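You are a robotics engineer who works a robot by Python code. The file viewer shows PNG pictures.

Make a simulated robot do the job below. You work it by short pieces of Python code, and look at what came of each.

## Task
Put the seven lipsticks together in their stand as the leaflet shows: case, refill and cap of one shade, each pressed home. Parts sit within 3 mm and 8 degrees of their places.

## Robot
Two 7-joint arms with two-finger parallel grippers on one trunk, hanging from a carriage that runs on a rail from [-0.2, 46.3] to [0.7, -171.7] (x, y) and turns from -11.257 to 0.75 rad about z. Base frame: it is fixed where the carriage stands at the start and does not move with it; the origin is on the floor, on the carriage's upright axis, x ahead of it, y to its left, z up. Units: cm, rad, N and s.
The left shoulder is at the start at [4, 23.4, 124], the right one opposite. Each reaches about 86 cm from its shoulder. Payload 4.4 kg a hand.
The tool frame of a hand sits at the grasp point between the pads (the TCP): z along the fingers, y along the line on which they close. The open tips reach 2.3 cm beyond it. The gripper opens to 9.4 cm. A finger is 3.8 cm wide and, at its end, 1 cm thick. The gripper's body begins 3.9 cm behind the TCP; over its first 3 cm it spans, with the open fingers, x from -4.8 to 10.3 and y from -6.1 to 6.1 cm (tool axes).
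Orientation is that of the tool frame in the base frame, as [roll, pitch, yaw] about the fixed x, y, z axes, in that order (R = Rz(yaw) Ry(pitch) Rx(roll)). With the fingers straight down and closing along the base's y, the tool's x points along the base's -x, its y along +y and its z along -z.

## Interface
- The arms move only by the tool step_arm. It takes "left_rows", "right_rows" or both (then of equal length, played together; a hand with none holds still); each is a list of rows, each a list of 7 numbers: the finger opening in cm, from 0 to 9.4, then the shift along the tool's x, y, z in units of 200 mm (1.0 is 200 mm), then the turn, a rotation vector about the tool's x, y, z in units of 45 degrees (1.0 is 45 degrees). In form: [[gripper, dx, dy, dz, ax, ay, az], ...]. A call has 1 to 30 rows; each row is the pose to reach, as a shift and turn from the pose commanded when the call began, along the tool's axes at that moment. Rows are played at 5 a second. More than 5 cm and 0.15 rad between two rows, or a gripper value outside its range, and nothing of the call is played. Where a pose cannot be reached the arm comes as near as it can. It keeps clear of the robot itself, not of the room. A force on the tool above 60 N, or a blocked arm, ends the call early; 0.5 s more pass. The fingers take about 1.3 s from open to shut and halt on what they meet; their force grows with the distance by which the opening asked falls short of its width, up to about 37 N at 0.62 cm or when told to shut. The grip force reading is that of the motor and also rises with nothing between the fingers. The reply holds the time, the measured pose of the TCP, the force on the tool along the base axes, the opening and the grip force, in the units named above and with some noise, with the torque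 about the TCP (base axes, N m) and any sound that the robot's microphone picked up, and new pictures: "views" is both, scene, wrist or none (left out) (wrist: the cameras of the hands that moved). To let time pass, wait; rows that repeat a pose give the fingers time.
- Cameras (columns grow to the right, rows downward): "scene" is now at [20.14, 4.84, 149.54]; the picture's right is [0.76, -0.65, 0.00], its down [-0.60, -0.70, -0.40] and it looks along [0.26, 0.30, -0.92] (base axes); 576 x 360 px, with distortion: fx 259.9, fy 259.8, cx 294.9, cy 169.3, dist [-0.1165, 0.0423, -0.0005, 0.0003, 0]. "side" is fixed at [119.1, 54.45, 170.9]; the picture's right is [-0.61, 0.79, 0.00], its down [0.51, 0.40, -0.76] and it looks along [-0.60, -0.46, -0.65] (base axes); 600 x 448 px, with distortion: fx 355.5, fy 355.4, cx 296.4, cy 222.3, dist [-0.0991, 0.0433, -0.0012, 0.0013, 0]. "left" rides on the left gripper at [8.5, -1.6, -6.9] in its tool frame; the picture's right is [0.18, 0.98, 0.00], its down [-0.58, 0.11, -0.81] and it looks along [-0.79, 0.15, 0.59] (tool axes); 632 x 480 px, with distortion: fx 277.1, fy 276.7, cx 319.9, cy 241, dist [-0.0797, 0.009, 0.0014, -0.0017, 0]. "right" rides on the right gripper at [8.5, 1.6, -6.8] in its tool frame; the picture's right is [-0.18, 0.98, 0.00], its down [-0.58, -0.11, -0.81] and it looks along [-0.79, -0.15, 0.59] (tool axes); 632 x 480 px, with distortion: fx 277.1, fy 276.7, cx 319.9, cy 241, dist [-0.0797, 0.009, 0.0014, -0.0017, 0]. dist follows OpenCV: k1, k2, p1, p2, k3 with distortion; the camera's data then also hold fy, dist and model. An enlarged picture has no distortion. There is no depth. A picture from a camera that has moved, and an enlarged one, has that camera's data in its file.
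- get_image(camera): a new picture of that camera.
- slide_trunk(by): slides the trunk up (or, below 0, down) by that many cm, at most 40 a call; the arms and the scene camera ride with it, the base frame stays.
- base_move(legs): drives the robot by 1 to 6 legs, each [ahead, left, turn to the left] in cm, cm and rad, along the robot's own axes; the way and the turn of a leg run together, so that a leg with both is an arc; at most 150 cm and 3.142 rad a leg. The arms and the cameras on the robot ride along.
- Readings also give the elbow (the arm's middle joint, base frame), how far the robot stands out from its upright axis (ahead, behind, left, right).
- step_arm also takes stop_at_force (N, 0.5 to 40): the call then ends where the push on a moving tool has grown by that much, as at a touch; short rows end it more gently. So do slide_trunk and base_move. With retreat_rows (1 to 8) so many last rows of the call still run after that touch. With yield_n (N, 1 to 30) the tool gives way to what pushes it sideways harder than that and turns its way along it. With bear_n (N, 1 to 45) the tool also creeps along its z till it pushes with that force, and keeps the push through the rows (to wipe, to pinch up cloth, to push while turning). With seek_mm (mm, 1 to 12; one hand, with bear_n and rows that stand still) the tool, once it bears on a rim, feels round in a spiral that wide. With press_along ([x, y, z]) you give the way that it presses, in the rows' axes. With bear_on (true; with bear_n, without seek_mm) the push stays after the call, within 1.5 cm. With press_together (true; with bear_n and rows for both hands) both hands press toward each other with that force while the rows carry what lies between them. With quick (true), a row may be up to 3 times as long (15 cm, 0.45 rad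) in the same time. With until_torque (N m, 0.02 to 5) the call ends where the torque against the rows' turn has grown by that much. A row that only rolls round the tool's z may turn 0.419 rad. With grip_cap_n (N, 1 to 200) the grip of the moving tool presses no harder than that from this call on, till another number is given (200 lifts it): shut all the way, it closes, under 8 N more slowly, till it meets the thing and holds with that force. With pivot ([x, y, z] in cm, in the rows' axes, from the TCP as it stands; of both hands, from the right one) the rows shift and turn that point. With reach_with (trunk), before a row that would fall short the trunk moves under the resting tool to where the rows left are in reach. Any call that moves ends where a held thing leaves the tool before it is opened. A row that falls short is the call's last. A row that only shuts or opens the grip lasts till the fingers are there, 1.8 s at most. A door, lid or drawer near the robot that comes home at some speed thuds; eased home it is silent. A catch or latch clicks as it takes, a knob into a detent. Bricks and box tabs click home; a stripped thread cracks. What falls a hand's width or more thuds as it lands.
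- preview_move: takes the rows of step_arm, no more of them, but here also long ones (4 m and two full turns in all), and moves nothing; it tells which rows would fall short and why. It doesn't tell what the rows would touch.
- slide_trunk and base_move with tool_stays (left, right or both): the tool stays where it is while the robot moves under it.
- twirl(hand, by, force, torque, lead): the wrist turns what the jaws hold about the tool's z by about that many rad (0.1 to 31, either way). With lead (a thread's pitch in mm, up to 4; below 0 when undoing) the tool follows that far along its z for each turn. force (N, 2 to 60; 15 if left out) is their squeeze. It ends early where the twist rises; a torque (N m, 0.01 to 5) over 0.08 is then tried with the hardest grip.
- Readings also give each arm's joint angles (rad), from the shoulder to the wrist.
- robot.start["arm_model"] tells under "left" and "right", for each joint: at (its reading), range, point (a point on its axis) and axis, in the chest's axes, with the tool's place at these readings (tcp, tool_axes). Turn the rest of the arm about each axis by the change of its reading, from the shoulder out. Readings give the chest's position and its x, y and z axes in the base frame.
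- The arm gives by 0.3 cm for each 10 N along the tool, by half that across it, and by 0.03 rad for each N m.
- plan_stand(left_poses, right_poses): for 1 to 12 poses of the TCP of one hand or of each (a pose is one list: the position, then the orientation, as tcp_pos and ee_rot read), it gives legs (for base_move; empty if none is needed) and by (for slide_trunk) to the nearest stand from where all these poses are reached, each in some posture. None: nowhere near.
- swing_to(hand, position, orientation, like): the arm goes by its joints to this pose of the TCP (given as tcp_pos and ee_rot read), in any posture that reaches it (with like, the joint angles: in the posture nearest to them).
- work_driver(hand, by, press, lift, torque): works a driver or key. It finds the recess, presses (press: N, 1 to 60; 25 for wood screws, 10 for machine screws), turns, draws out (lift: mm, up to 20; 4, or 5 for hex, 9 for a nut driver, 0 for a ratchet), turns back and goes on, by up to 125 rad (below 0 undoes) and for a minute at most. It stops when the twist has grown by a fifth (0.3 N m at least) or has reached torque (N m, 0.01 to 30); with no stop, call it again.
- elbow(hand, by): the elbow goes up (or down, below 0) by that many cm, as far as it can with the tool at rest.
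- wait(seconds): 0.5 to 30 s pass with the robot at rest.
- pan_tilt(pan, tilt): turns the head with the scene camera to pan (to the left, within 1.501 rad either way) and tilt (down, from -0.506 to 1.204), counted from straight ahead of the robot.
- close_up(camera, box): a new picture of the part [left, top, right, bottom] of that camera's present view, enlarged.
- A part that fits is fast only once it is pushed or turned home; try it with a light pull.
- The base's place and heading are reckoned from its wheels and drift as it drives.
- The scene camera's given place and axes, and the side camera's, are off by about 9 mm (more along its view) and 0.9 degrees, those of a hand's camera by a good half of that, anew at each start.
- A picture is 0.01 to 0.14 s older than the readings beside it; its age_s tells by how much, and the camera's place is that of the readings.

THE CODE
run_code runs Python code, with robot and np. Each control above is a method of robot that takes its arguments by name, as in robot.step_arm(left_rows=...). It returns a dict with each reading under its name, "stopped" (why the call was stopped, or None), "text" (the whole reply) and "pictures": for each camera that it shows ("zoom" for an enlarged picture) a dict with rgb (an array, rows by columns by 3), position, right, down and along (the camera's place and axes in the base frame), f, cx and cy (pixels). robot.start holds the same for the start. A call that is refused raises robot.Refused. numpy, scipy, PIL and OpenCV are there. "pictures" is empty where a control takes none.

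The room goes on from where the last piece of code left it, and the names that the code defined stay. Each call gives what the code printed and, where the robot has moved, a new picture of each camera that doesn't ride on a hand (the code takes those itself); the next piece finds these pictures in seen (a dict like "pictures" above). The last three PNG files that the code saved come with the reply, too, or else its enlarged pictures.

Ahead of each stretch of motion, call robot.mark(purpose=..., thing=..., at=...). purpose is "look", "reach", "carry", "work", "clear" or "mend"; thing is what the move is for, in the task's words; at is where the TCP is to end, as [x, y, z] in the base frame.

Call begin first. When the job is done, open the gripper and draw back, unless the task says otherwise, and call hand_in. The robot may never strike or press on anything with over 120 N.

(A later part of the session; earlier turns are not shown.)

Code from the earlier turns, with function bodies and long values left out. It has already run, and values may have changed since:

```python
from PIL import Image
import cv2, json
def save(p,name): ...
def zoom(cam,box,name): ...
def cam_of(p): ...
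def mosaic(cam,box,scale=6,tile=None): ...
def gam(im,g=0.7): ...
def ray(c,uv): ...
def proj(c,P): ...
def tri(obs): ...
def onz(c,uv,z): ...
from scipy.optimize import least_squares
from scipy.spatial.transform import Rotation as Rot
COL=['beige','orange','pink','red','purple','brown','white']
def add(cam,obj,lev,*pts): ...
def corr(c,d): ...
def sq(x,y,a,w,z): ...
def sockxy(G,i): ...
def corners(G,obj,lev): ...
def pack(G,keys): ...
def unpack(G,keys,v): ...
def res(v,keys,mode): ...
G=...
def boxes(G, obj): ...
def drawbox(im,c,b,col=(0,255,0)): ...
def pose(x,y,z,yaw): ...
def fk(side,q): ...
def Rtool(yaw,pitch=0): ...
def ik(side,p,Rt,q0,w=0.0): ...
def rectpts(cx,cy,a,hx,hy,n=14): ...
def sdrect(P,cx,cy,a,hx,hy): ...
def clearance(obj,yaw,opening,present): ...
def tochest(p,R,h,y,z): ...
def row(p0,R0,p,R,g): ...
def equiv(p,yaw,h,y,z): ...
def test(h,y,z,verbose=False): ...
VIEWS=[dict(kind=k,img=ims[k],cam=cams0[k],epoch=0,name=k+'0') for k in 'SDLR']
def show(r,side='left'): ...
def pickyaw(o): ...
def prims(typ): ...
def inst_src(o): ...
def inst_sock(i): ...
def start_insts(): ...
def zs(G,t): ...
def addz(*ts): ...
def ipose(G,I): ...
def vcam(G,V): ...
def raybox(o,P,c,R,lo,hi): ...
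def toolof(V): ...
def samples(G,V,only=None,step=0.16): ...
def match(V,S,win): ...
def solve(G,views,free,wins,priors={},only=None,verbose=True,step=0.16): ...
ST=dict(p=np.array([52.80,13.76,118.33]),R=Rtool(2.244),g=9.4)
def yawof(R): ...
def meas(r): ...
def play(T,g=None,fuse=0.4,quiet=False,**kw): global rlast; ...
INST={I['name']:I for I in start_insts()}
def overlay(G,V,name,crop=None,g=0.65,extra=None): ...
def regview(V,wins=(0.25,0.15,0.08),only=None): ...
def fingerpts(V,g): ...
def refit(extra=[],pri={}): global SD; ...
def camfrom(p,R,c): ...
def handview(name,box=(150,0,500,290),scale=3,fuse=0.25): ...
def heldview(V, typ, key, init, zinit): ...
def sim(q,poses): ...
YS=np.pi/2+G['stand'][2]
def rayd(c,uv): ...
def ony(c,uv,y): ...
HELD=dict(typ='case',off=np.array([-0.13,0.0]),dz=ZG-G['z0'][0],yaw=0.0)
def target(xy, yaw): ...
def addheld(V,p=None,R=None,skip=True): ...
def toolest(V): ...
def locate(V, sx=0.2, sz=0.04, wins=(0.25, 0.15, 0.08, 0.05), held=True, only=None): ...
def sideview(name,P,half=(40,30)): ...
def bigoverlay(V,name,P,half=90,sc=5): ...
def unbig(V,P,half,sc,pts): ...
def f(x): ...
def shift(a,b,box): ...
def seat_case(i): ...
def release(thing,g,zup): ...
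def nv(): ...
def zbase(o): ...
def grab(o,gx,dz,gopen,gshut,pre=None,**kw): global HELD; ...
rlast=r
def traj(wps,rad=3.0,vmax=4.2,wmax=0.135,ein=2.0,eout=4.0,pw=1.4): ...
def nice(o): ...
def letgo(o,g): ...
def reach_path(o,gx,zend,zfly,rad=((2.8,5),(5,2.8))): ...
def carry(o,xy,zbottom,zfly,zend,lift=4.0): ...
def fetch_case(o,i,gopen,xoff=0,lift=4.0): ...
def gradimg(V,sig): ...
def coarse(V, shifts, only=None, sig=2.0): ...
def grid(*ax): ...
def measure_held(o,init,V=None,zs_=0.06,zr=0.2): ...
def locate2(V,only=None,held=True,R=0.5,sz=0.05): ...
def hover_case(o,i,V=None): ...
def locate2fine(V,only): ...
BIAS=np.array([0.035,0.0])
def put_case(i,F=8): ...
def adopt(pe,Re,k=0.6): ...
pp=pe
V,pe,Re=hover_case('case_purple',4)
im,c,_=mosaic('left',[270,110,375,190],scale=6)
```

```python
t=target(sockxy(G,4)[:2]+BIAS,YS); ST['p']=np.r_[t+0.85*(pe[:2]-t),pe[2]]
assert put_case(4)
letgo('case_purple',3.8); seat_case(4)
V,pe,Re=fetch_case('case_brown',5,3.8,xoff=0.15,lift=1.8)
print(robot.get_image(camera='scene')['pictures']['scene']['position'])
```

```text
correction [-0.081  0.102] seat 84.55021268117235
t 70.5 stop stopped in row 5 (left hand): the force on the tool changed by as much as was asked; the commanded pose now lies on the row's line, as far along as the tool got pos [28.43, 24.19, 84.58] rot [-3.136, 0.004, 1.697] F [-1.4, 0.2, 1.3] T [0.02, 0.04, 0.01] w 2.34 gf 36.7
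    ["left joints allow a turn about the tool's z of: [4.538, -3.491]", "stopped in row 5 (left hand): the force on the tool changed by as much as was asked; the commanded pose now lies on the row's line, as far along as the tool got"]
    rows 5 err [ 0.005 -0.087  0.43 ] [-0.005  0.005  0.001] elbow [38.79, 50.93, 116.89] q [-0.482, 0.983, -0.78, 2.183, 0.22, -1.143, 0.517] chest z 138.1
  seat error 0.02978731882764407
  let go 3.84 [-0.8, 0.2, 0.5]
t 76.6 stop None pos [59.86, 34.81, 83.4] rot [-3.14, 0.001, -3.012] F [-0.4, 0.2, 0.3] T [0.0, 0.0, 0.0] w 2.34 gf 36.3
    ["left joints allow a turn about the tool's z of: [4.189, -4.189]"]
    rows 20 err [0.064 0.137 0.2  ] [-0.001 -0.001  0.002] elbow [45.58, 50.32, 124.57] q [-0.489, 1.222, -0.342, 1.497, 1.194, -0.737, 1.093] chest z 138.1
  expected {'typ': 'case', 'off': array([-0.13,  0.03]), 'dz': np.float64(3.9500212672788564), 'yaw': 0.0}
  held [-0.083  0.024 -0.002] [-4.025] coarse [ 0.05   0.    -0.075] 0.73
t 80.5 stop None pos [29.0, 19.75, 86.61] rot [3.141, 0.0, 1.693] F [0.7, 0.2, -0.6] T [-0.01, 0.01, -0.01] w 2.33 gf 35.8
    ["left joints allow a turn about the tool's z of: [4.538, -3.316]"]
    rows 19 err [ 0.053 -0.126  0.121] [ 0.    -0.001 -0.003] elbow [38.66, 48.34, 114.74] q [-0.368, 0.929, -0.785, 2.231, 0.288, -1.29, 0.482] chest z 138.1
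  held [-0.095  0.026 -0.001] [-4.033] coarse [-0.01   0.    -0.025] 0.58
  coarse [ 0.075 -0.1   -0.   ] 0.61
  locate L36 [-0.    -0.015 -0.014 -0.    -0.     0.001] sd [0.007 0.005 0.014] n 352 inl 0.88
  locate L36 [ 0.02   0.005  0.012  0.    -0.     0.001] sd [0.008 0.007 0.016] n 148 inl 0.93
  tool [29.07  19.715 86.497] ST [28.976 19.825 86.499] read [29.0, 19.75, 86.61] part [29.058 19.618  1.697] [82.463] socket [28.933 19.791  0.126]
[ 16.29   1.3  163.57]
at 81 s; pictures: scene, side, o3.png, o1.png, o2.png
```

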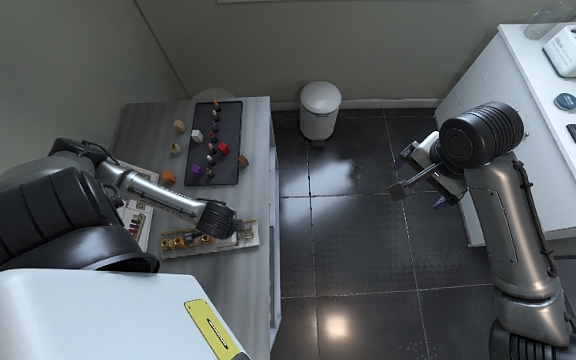

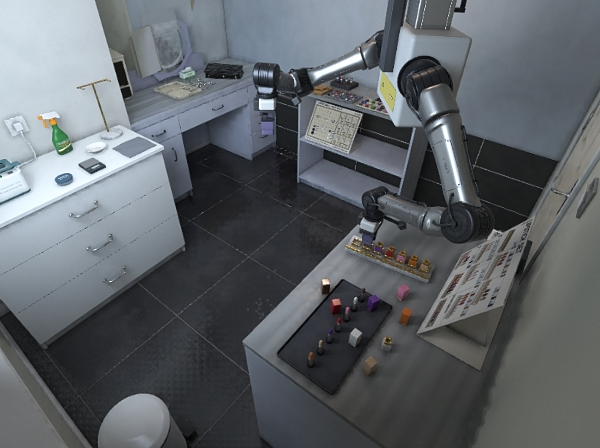

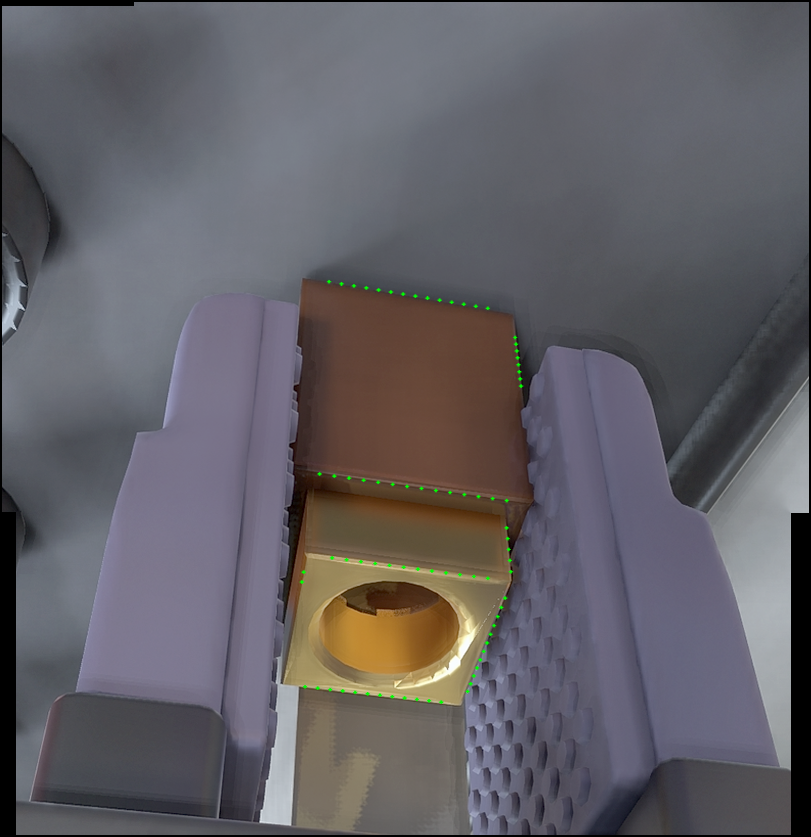

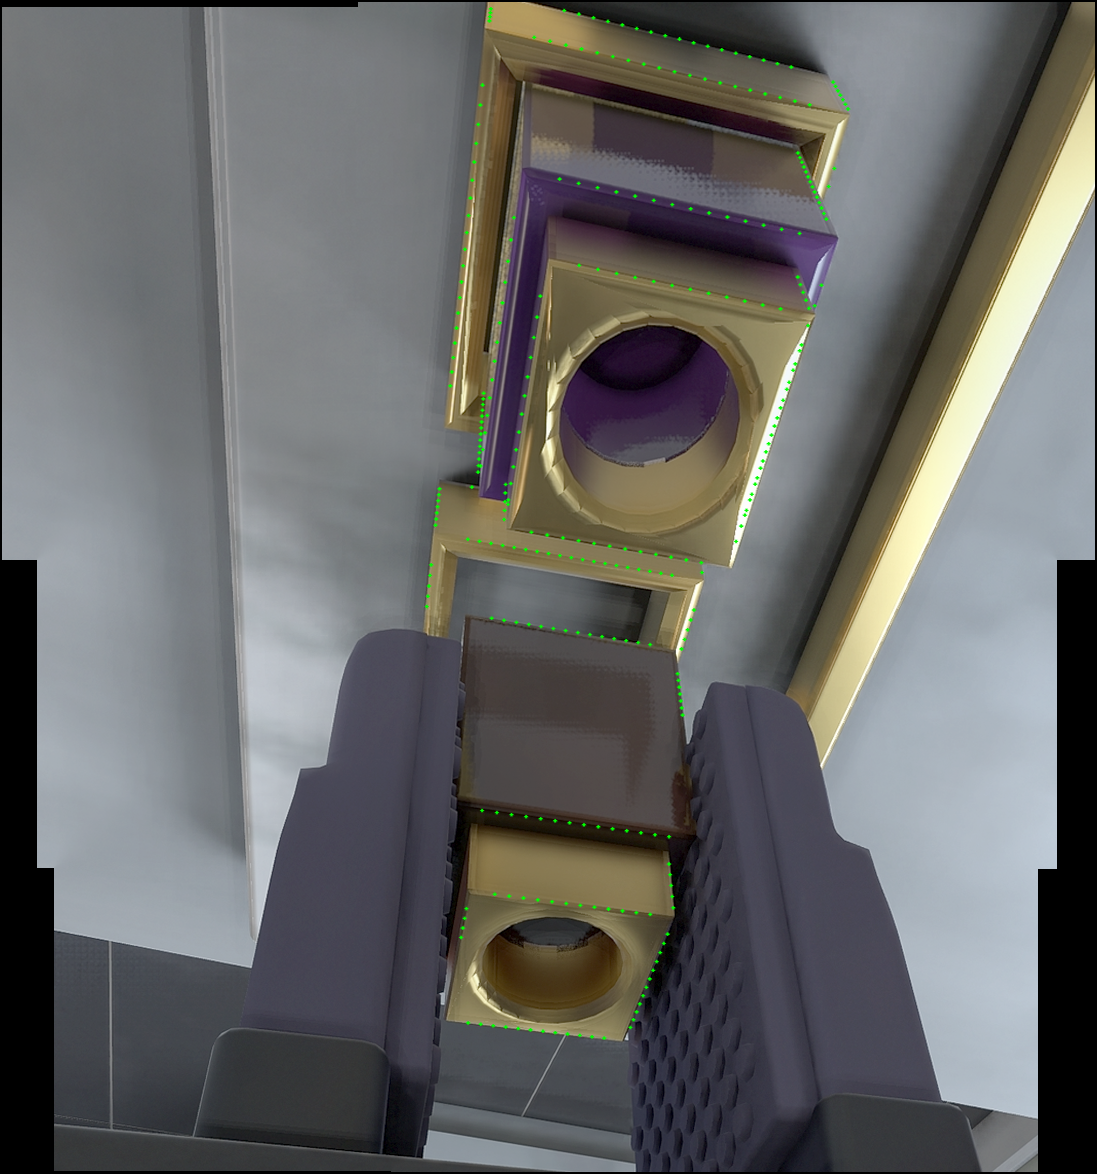

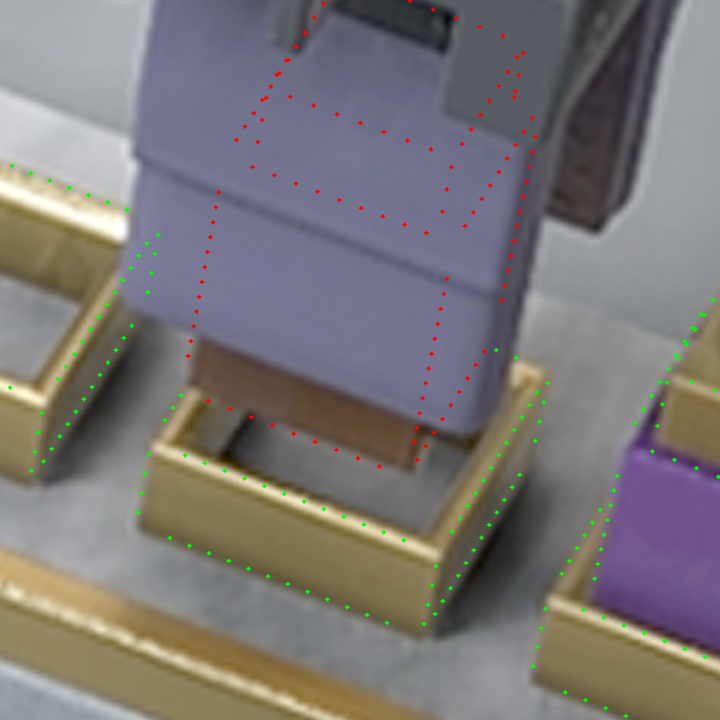

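```python
pp=pe.copy()
r=robot.wait(seconds=1.0); rlast=r; show(r)
V,pe,Re=hover_case('case_brown',5); print('moved',pe-pp)
print(robot.get_image(camera='scene')['pictures']['scene']['position'])
import os
for f_ in('o1.png','o2.png'): os.remove(f_)
Image.fromarray(np.zeros((8,8,3),np.uint8)).save('n.png')
```

```text
t 81.5 stop None pos [29.0, 19.76, 86.63] rot [-3.14, 0.0, 1.694] F [0.3, 0.0, -0.9] T [-0.01, -0.01, -0.04] w 2.33 gf 35.8
  held [-0.095  0.025 -0.001] [-4.035] coarse [-0.01   0.    -0.025] 0.57
  coarse [ 0.05  -0.075 -0.   ] 0.61
  locate L37 [ 0.008 -0.01   0.009 -0.    -0.     0.001] sd [0.007 0.005 0.014] n 353 inl 0.86
  locate L37 [ 0.03   0.005  0.01   0.    -0.    -0.   ] sd [0.008 0.007 0.016] n 150 inl 0.85
  tool [29.079 19.723 86.507] ST [28.991 19.803 86.487] read [29.0, 19.76, 86.63] part [29.067 19.625  1.696] [82.472] socket [28.933 19.791  0.126]
moved [0.009 0.008 0.01 ]
[ 16.28   1.29 163.57]
at 82 s; pictures: scene, side, n.png
```

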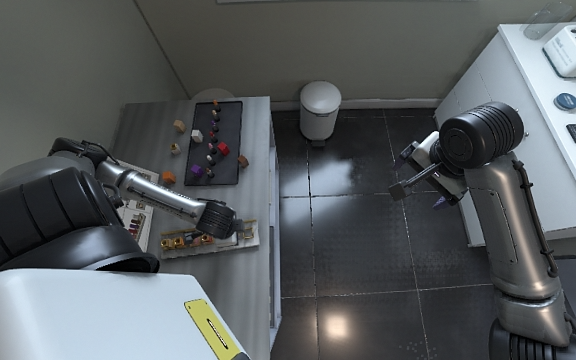

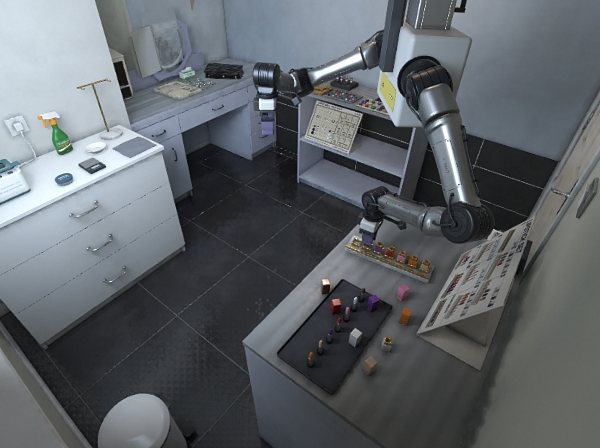

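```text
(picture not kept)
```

```python
pp=pe.copy(); ST['p']=pe.copy()
t=pe[:2]+[-0.05,0.085]
T=np.array([[*t,pe[2]-d,YS] for d in (0.25,0.5)])
r=play(T,fuse=1e-6)
V,pe,Re=hover_case('case_brown',5); print('moved',pe-pp)
```

```text
t 82.4 stop None pos [28.94, 19.78, 86.02] rot [-3.14, 0.0, 1.694] F [-0.3, 0.1, -0.8] T [-0.02, 0.03, 0.0] w 2.33 gf 36.2
    ["left joints allow a turn about the tool's z of: [4.538, -3.316]"]
    rows 2 err [-0.089 -0.028  0.013] [-0.     0.002 -0.002] elbow [38.75, 48.49, 114.35] q [-0.37, 0.92, -0.791, 2.213, 0.281, -1.278, 0.48] chest z 138.1
  held [-0.103  0.024 -0.003] [-4.05] coarse [-0.01   0.    -0.025] 0.63
  coarse [-0.1   0.05 -0.06] 0.61
  locate L38 [-0.004 -0.014 -0.024 -0.     0.    -0.   ] sd [0.007 0.006 0.015] n 324 inl 0.92
  locate L38 [ 0.     0.006  0.028  0.    -0.     0.   ] sd [0.008 0.007 0.023] n 118 inl 0.88
  tool [28.926 19.836 85.937] ST [29.03  19.794 85.993] read [28.94, 19.78, 86.02] part [28.914 19.728  1.696] [81.887] socket [28.933 19.791  0.126]
moved [-0.153  0.112 -0.57 ]
at 82 s; pictures: scene, side, o1.png, o2.png
```

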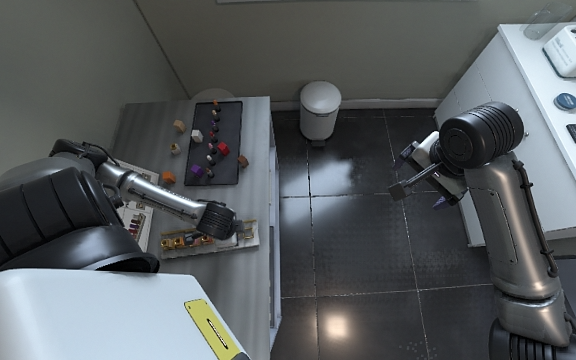

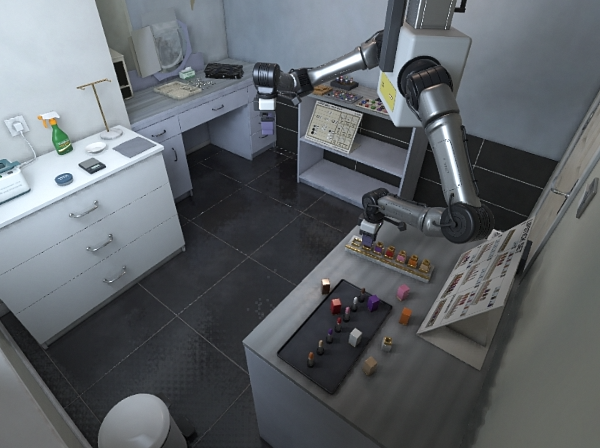

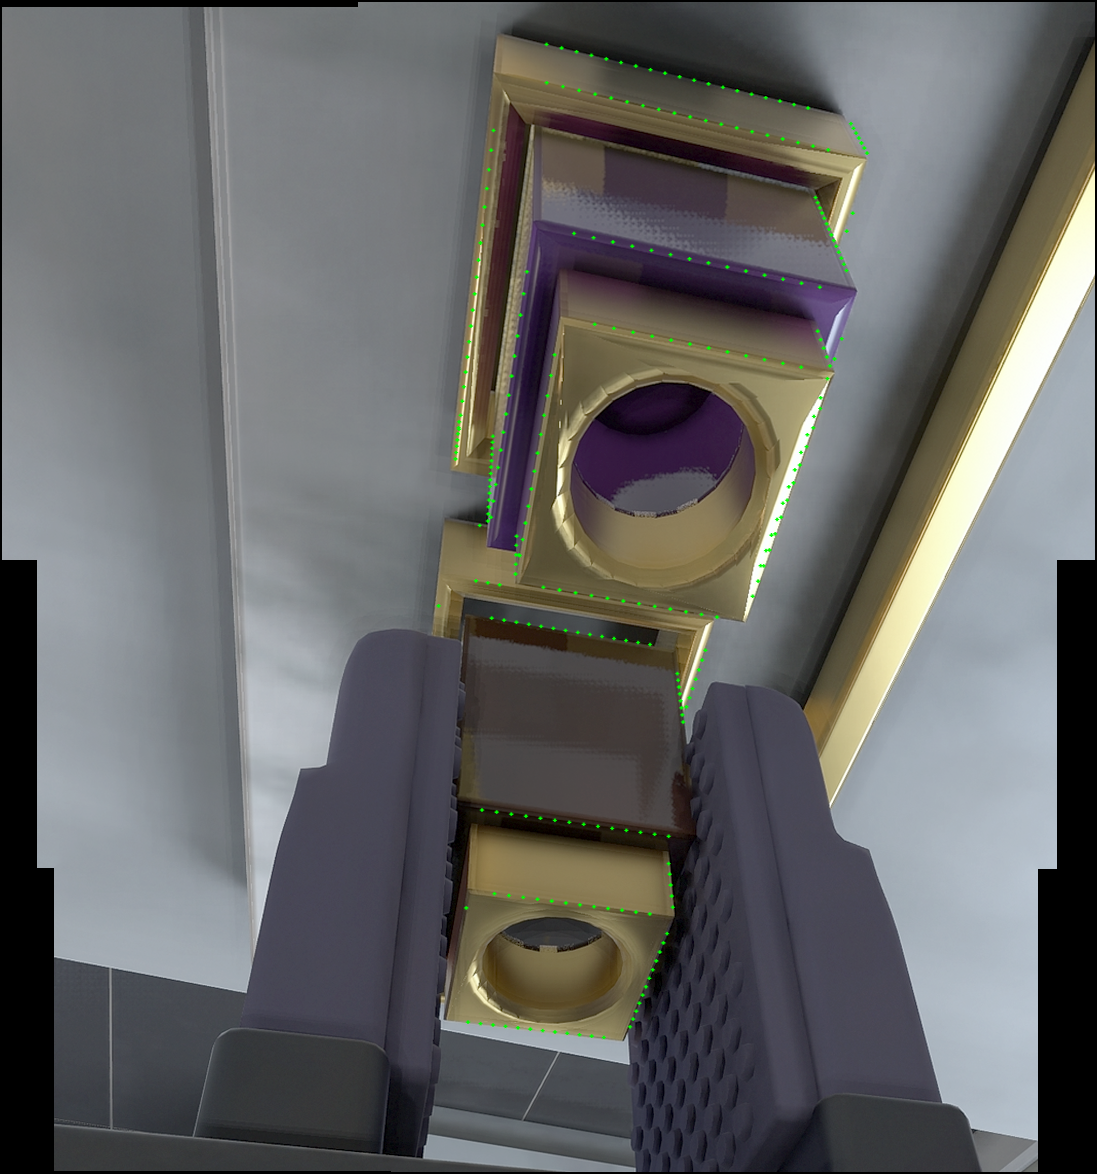

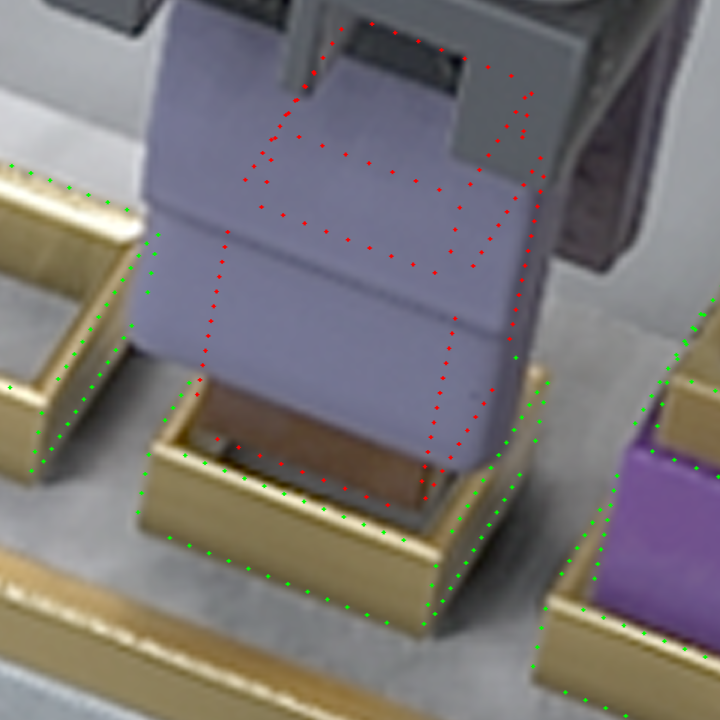

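```python
ST['p']=pe.copy()+[0.01,0.02,0.02]; BIAS=np.array([0.02,0.0])
_play=play
def play(T,g=None,fuse=0,quiet=False,**kw):
    # pure dead reckoning of the commanded pose
    return _play(T,g=g,fuse=1e-9,quiet=quiet,**kw)
_hv=handview
def handview(name,box=(150,0,500,290),scale=3,fuse=0): return _hv(name,box,scale,0)
assert put_case(5)
letgo('case_brown',4.4); seat_case(5)
V,pe,Re=fetch_case('case_white',6,4.4)
```

```text
correction [0.028 0.041] seat 84.76131670558037
t 84.3 stop stopped in row 6 (left hand): the force on the tool changed by as much as was asked; the commanded pose now lies on the row's line, as far along as the tool got pos [28.91, 19.94, 84.79] rot [-3.14, 0.001, 1.694] F [-0.6, -2.0, 1.1] T [-0.05, 0.02, 0.03] w 2.33 gf 36.0
    ["left joints allow a turn about the tool's z of: [4.538, -3.316]", "stopped in row 6 (left hand): the force on the tool changed by as much as was asked; the commanded pose now lies on the row's line, as far along as the tool got"]
    rows 6 err [-0.054  0.044  0.429] [-0.001  0.001 -0.002] elbow [38.61, 48.67, 113.93] q [-0.37, 0.908, -0.796, 2.175, 0.274, -1.248, 0.469] chest z 138.1
  seat error 0.02868329441963624
  let go 4.39 [0.0, 0.1, -0.3]
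t 90.7 stop None pos [60.19, 43.59, 82.89] rot [-3.14, -0.001, 1.972] F [0.3, -0.6, 0.5] T [0.0, 0.0, 0.01] w 2.36 gf 36.8
    ["left joints allow a turn about the tool's z of: [2.443, -3.491]"]
    rows 18 err [-0.048 -0.041  0.091] [ 0.     0.002 -0.   ] elbow [48.48, 49.16, 129.0] q [-0.384, 1.396, -0.787, 1.367, 1.646, -0.391, -0.487] chest z 138.05
  expected {'typ': 'case', 'off': array([0.  , 0.03]), 'dz': np.float64(3.9000000000911115), 'yaw': 0.0}
  held [-0.07   0.033 -0.001] [-3.909] coarse [-0.05   0.02   0.025] 0.71
t 94.5 stop None pos [29.47, 15.98, 86.42] rot [-3.139, 0.001, 1.7] F [0.1, 0.3, 0.8] T [0.0, -0.04, 0.0] w 2.36 gf 36.7
    ["left joints allow a turn about the tool's z of: [4.538, -3.665]"]
    rows 18 err [-0.014  0.29   0.047] [-0.001  0.002  0.004] elbow [41.44, 44.4, 112.76] q [-0.157, 0.906, -0.946, 2.197, 0.342, -1.34, 0.553] chest z 138.05
  held [-0.061  0.034 -0.001] [-3.923] coarse [-0.05   0.    -0.075] 0.6
  coarse [-0.125  0.15  -0.06 ] 0.58
  locate L40 [-0.017 -0.002  0.021  0.     0.     0.   ] sd [0.007 0.006 0.017] n 324 inl 0.9
  locate L40 [ 0.001  0.01   0.025  0.    -0.     0.   ] sd [0.008 0.007 0.023] n 119 inl 0.86
  tool [29.343 15.849 86.36 ] ST [29.484 15.69  86.373] read [29.47, 15.98, 86.42] part [29.317 15.785  1.697] [82.437] socket [29.46  15.617  0.126]
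at 94 s; pictures: scene, side, o3.png, o1.png, o2.png
```

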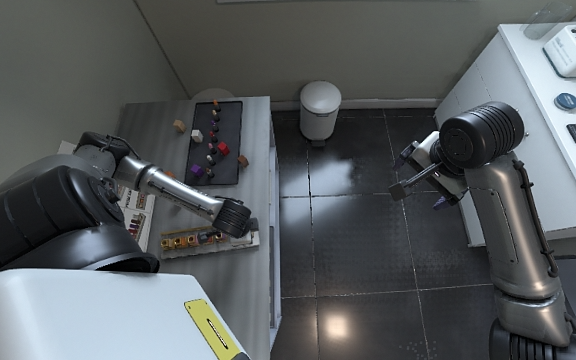

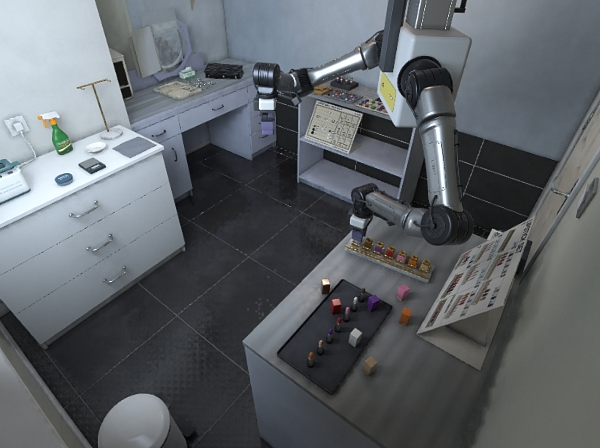

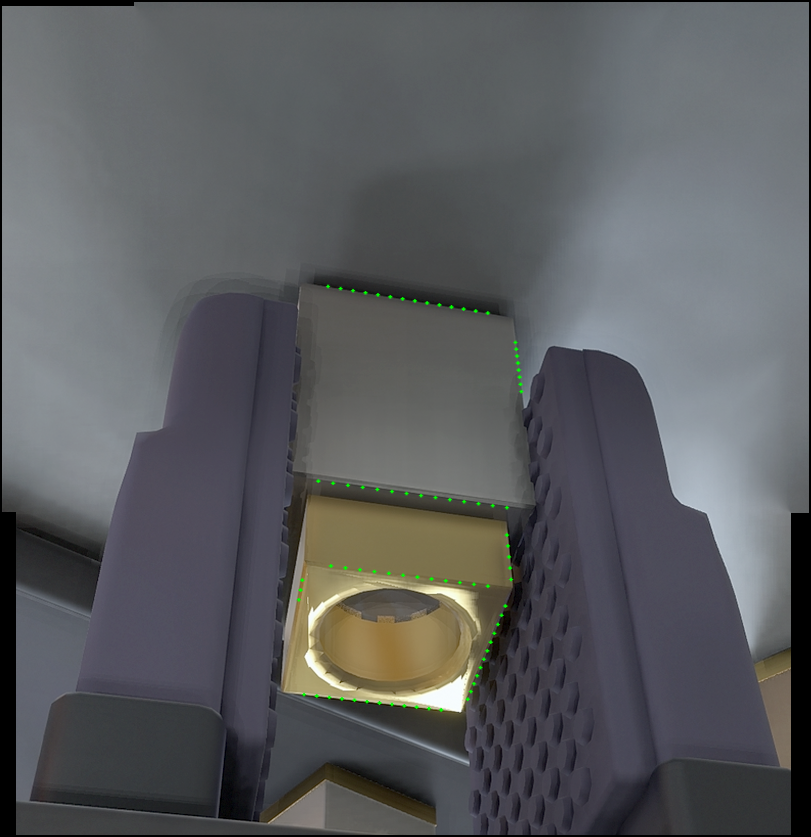

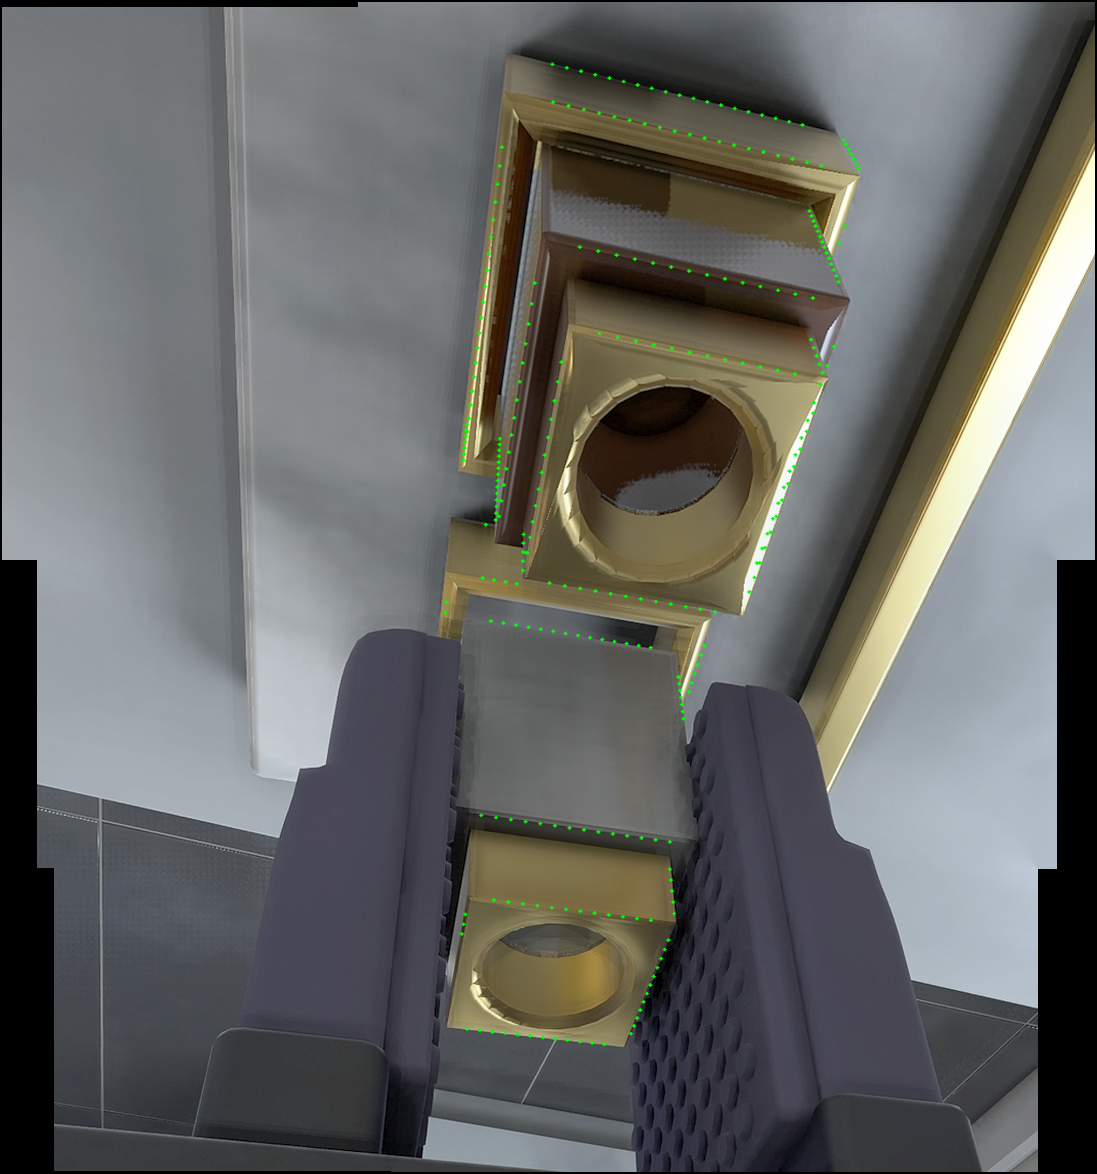

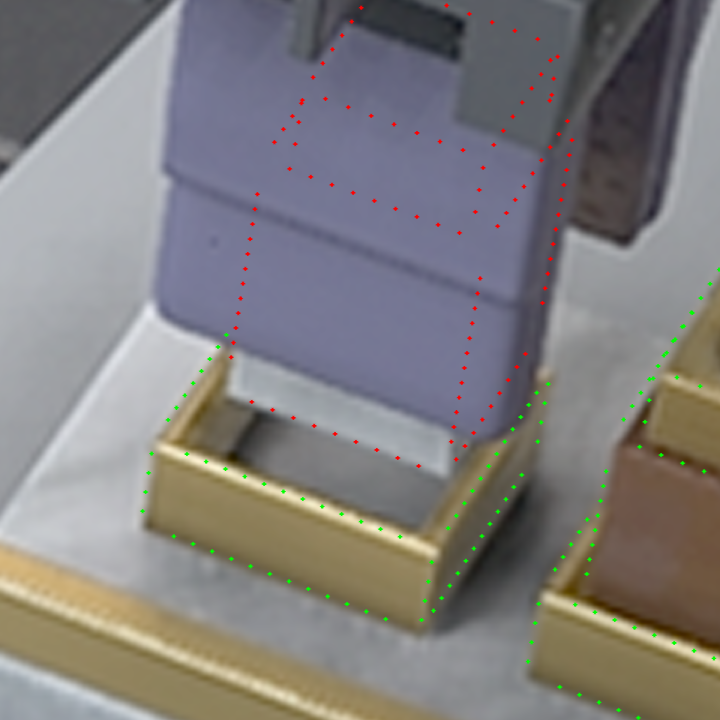

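```python
ST['p']=ST['p']+[-0.035,0.085,0]
ok=put_case(6)
Vs=handview(nv(),box=(200,0,440,270),scale=4); Image.fromarray(gam(Vs['img'])).save('o1.png')
```

```text
correction [ 0.057 -0.093] seat 84.63387975871188
t 96.4 stop stopped in row 7 (left hand): the force on the tool changed by as much as was asked; the commanded pose now lies on the row's line, as far along as the tool got pos [29.36, 15.59, 84.57] rot [-3.139, 0.001, 1.7] F [0.1, -0.5, 0.1] T [-0.07, -0.03, -0.01] w 2.36 gf 36.2
    ["left joints allow a turn about the tool's z of: [4.538, -3.665]", "stopped in row 7 (left hand): the force on the tool changed by as much as was asked; the commanded pose now lies on the row's line, as far along as the tool got"]
    rows 7 err [-0.146 -0.092  0.336] [-0.001  0.002  0.004] elbow [40.57, 44.26, 112.36] q [-0.155, 0.883, -0.953, 2.142, 0.333, -1.307, 0.538] chest z 138.04
  seat error -0.06387975871189155
at 96 s; pictures: scene, side, o1.png
```

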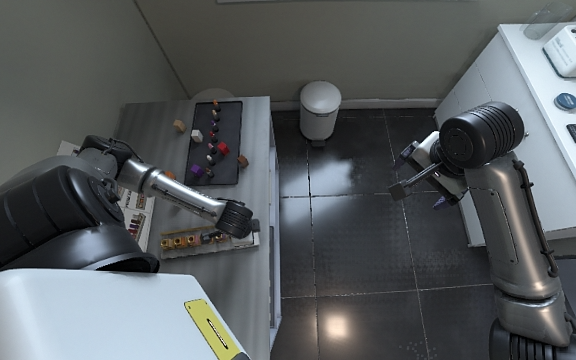

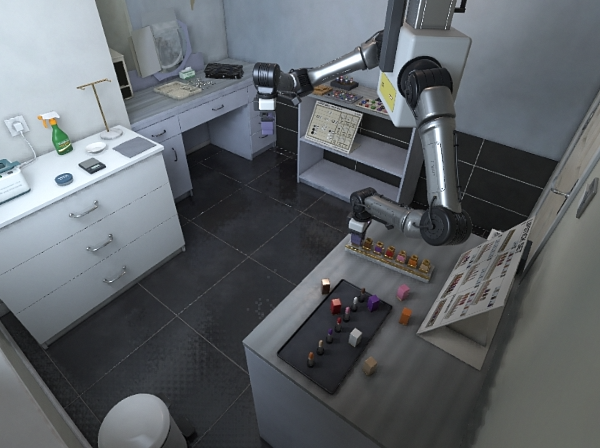

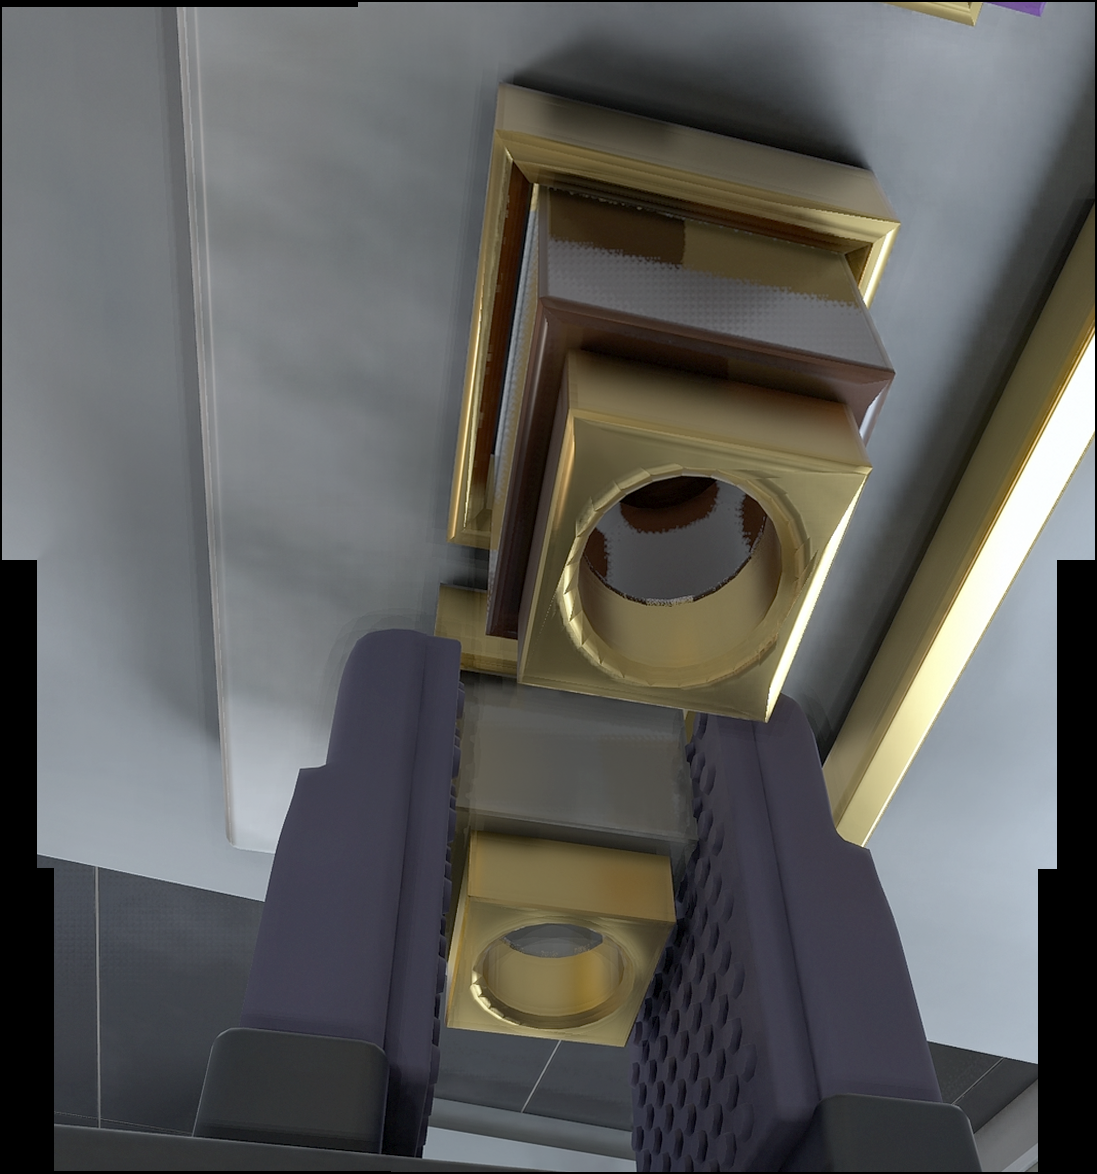

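```python
pe,Re=locate2(Vs,only=['sock5','sock6','case_brown']); print(pe,ST['p'])
c=vcam(G,Vs); s=sockxy(G,5); ztop=G['z0'][0]+G['hm'][0]+G['hn'][0]
ring_out=[(690,466),(760,485),(808,560),(775,645),(700,685),(620,675),(570,620),(570,550),(620,485)]
ring_in=[(700,476),(765,510),(782,560),(760,615),(700,660),(640,665),(590,625),(582,560),(620,500)]
def circ(pts,z):
    P=np.array([onz(c,u,z)[:2] for u in pts]); so=least_squares(lambda x:np.linalg.norm(P-x[:2],axis=1)-x[2],[*P.mean(0),.7]); return so.x,np.abs(so.fun).max()
print(circ(ring_out,ztop),circ(ring_in,ztop-0.14),s)
cen=circ(ring_out,ztop)[0][:2]
def wallz(u,r):
    d=ray(c,u); o=c['pos'][:2]-cen; a=d[:2]@d[:2]; b=2*o@d[:2]; cc=o@o-r*r; t=(-b+np.sqrt(b*b-4*a*cc))/(2*a); return ztop-(c['pos'][2]+t*d[2])
for r_ in (0.68,0.71): print(r_,[round(wallz(u,r_),2) for u in((650,666),(660,602),(665,508))])
Vr=VIEWS[3]; bigoverlay(Vr,'o1.png',np.r_[G['ref_white'],81.8],half=170,sc=3)
cr=vcam(G,Vr); im=np.array(Image.open('o1.png')); u0=proj(cr,np.r_[G['ref_white'],81.8])[0]
for z in (5.7,5.8,5.9,6.0,6.1):
    q=(proj(cr,np.r_[G['ref_white'],zbase('ref_white')+z])[0]-u0+170)*3; cv2.circle(im,(int(q[0]),int(q[1])),3,(255,0,0),-1)
Image.fromarray(im).save('o1.png')
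```

```text
coarse [-0.075 -0.    -0.   ] 0.58
  locate L41 [-0.02  -0.001  0.021  0.     0.    -0.   ] sd [0.006 0.005 0.014] n 288 inl 0.94
[29.411 15.681 84.623] [29.506 15.682 84.602]
(array([28.971, 19.8  ,  0.816]), np.float64(0.01949731782639119)) (array([28.95 , 19.77 ,  0.695]), np.float64(0.02559817788930696)) [28.933 19.791  0.126]
0.68 [np.float64(0.05), np.float64(0.92), np.float64(2.36)]
0.71 [np.float64(0.1), np.float64(0.97), np.float64(2.42)]
at 96 s; pictures: o1.png
```

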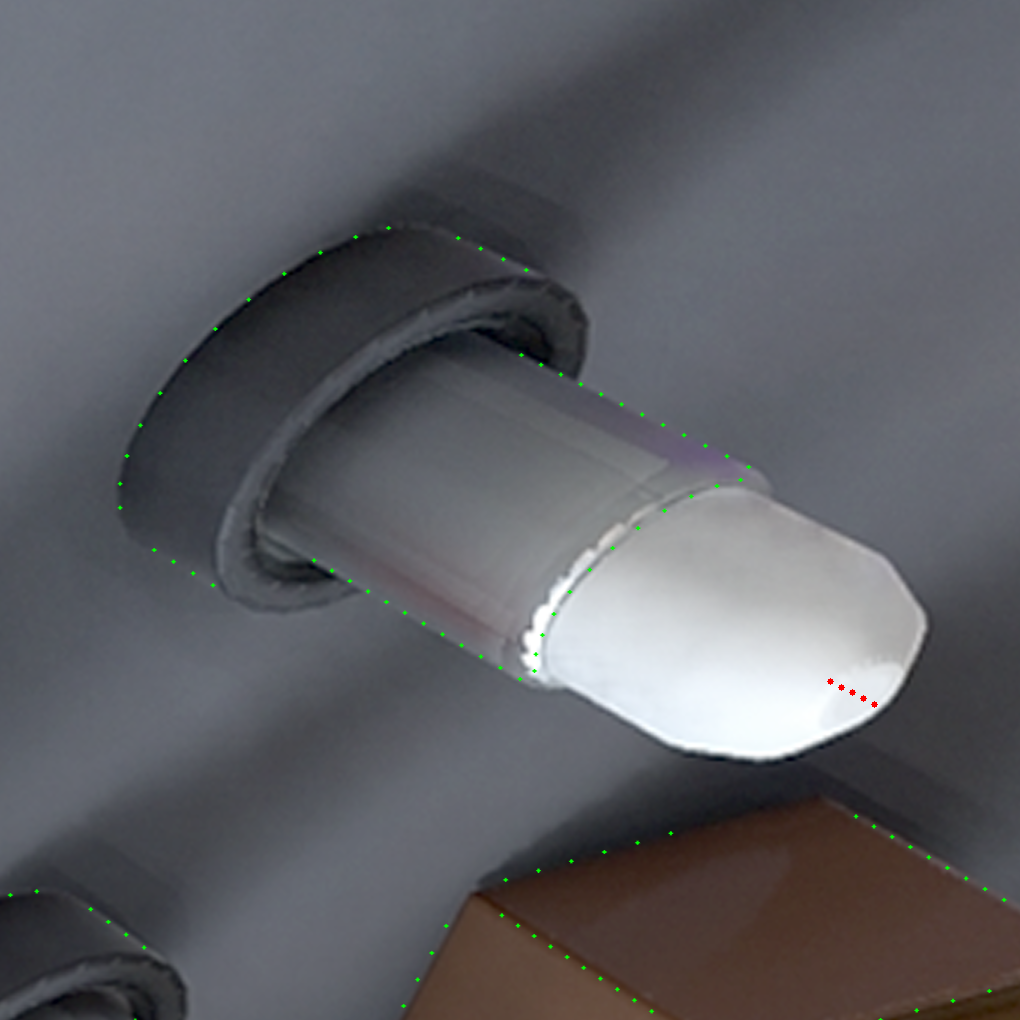

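```python
G['hbore']=np.array([2.4]); G['hr']=np.array([6.0])
ST['p']=ST['p']+[-0.03,0,0.01]
letgo('case_white',3.4); seat_case(6)
def reach_open(o,gx,dz,g0,g1,zfly,rad,n0=4):
    zg=zbase(o)+dz
    robot.mark(purpose='reach',thing=nice(o),at=[*map(float,gx),float(zg)])
    T=reach_path(o,gx,zg,zfly,rad=rad)
    return play(T,g=[g0]*n0+[g1]*(len(T)-n0))
o='ref_beige'
r=reach_open(o,G[o][:2].copy(),5.05,3.4,2.6,91.5,((3.2,5),(5,2.5)))
V=handview(nv(),box=(130,20,520,290),scale=3)
pe,Re=locate2(V,held=False); print(pe-ST['p']); overlay(G,V,'o1.png')
```

```text
let go 3.46 [0.3, 0.2, -0.3]
t 100.9 stop None pos [73.04, 29.99, 84.49] rot [-3.141, 0.001, 1.569] F [0.8, -0.6, 0.4] T [0.02, 0.0, 0.03] w 2.6 gf 0.1
    ["left joints allow a turn about the tool's z of: [1.92, -4.014]"]
    rows 18 err [-0.058  0.369  0.14 ] [-0.001  0.001 -0.002] elbow [49.62, 41.62, 120.63] q [0.171, 1.122, -0.693, 1.014, 1.405, -0.934, -0.981] chest z 138.05
  coarse [-0.1   0.25  0.12] 0.51
  locate L42 [ 0.002  0.033  0.083  0.    -0.    -0.001] sd [0.004 0.006 0.01 ] n 312 inl 0.98
[-0.098  0.283  0.203]
at 101 s; pictures: scene, side, o1.png
```

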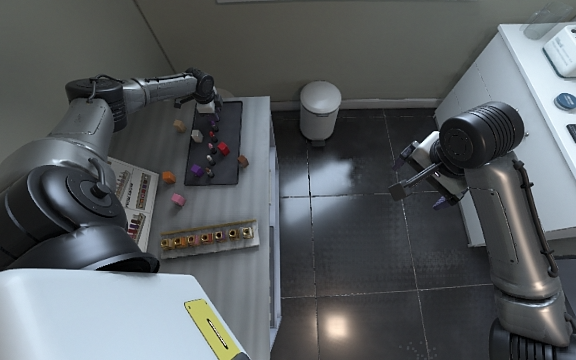

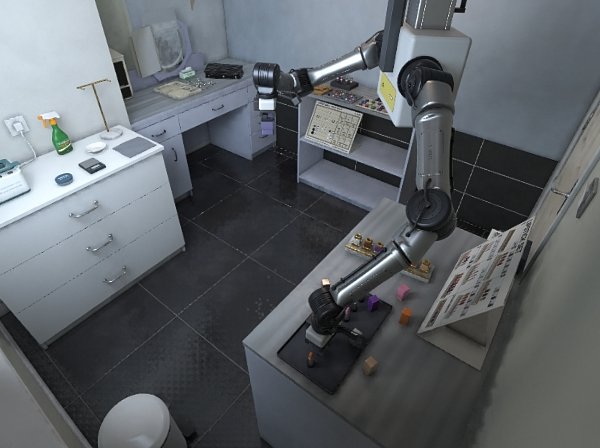

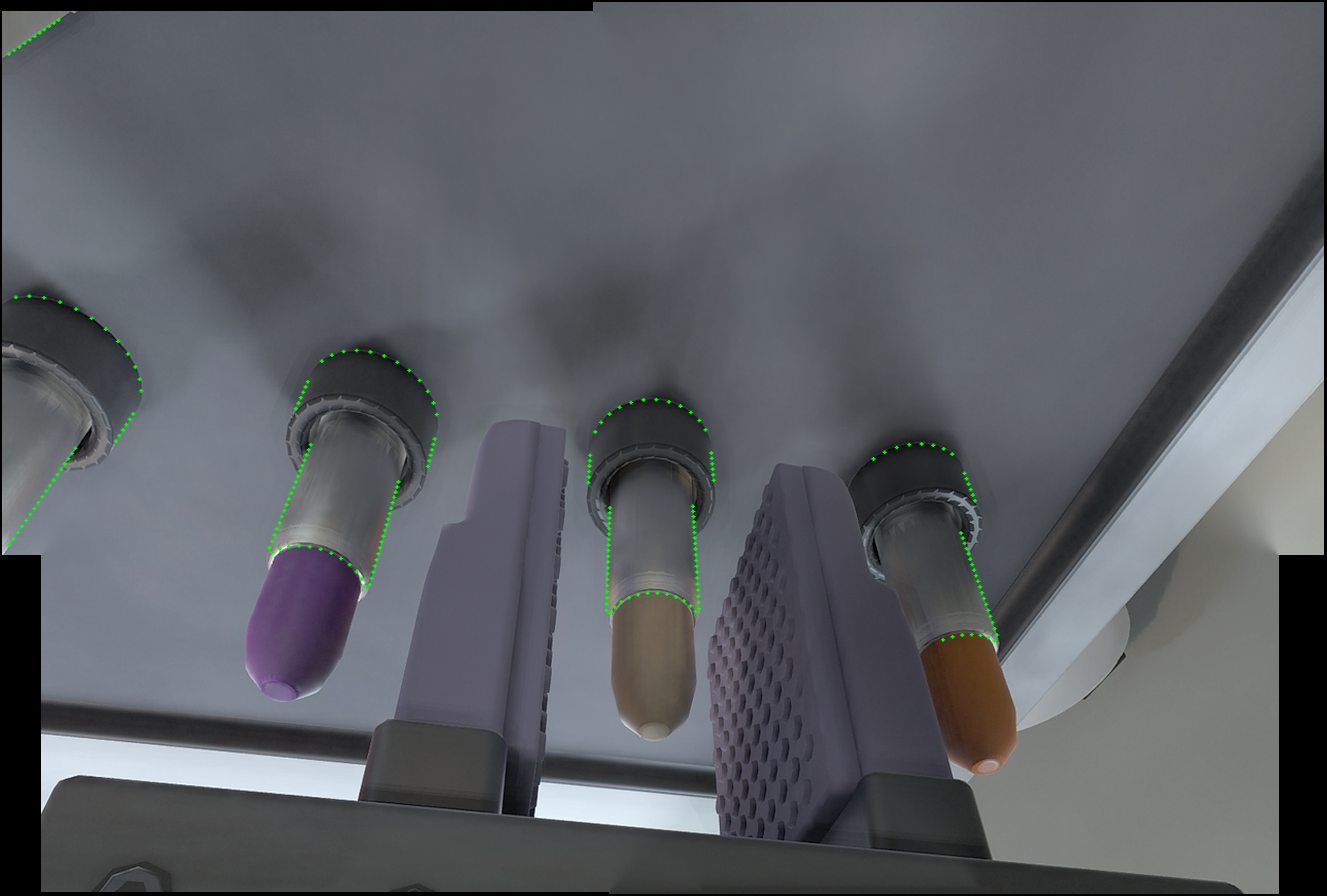

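```python
def stand_views(tag):
    im,c,_=mosaic('scene',[155,205,265,268]); A=dict(kind='S',img=im,cam=c,epoch=1,name='S'+tag,insts=[dict(I) for I in INST.values()],vn=[.1,.1,.05,.002,.002,.001])
    im,c,_=mosaic('side',[338,218,442,293]); B=dict(kind='D',img=im,cam=c,epoch=1,name='D'+tag,insts=[dict(I) for I in INST.values()])
    return A,B
A,B=stand_views('a')
names=['sock%d'%i for i in range(7)]+['case_'+c for c in COL]
G['vSa']=np.zeros(6); solve(G,[A],['vSa'],[0.15,0.1,0.06],only=names); print(G['vSa'])
sd=solve(G,[A],['vSa']+['seat%d'%i for i in range(7)],[0.08,0.06,0.05],only=names,priors={'seat%d'%i:(sockxy(G,i),np.array([.04,.04,.02])) for i in range(7)})
for i in range(7): print(i,G['seat%d'%i]-sockxy(G,i),sd['seat%d'%i])
overlay(G,A,'o2.png')
def close_on(o,d,gshut):
    global HELD
    p=ST['p']+d; yw=yawof(ST['R'])
    T=np.array([[*p,yw]]*2) if np.linalg.norm(d)>0 else np.array([[*p,yw]])
    r=play(T,g=[ST['g']]*(len(T)-1)+[gshut]); I=INST.pop(o)
    V=handview(nv(),box=(130,20,520,290),scale=3)
    HELD=dict(typ=I['typ'],off=np.array([0,0.03]),dz=ST['p'][2]-zbase(o),yaw=0.)
    return V
d=np.array([0.07,-0.14,-0.15]); pp=pe.copy()
V=close_on(o,d,0.85)
pe,Re=locate2(V,held=True); print('moved',pe-pp,'err',pe-ST['p'])
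HELD['dz']=pe[2]-zbase(o); x0=float((Re.T@(np.r_[G[o],pe[2]]-pe))[0]); print('expected x',x0,'dz',HELD['dz'])
W=measure_held(o,[x0,0.03],zs_=0.02,zr=0.03); overlay(G,W,'o1.png')
```

```text
[('Sa', 1768, 0.59)]
[ 0.172 -0.017 -0.056  0.    -0.001  0.   ]
[('Sa', 1767, 0.45)]
0 [ 0.035 -0.034  0.01 ] [0.011 0.015 0.008]
1 [0.026 0.005 0.009] [0.01  0.015 0.009]
2 [ 0.033 -0.002  0.018] [0.01  0.014 0.009]
3 [-0.025  0.005  0.01 ] [0.01  0.013 0.009]
4 [ 0.025  0.002 -0.007] [0.011 0.012 0.009]
5 [ 0.019  0.026 -0.001] [0.011 0.012 0.009]
6 [-0.007  0.053 -0.001] [0.013 0.014 0.009]
t 102.0 stop None pos [73.06, 29.67, 84.4] rot [-3.141, 0.001, 1.569] F [0.1, 0.0, -0.3] T [0.0, -0.03, -0.02] w 1.2 gf 19.7
    ["left joints allow a turn about the tool's z of: [1.92, -4.014]"]
    rows 2 err [-0.108  0.189  0.2  ] [-0.001  0.001 -0.002] elbow [49.75, 41.71, 120.14] q [0.182, 1.112, -0.693, 1.002, 1.398, -0.935, -0.984] chest z 138.05
  coarse [-0.05  0.2   0.12] 0.51
  locate L43 [-0.016  0.002  0.03   0.    -0.001 -0.001] sd [0.005 0.006 0.01 ] n 233 inl 0.99
moved [ 0.102 -0.222 -0.204] err [-0.066  0.202  0.15 ]
expected x -0.06190975944056694 dz 5.049641052024697
  held [-0.08   0.041] [-5.052] coarse [-0.01   0.02  -0.005] 0.64
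at 102 s; pictures: scene, side, o2.png, o1.png
```

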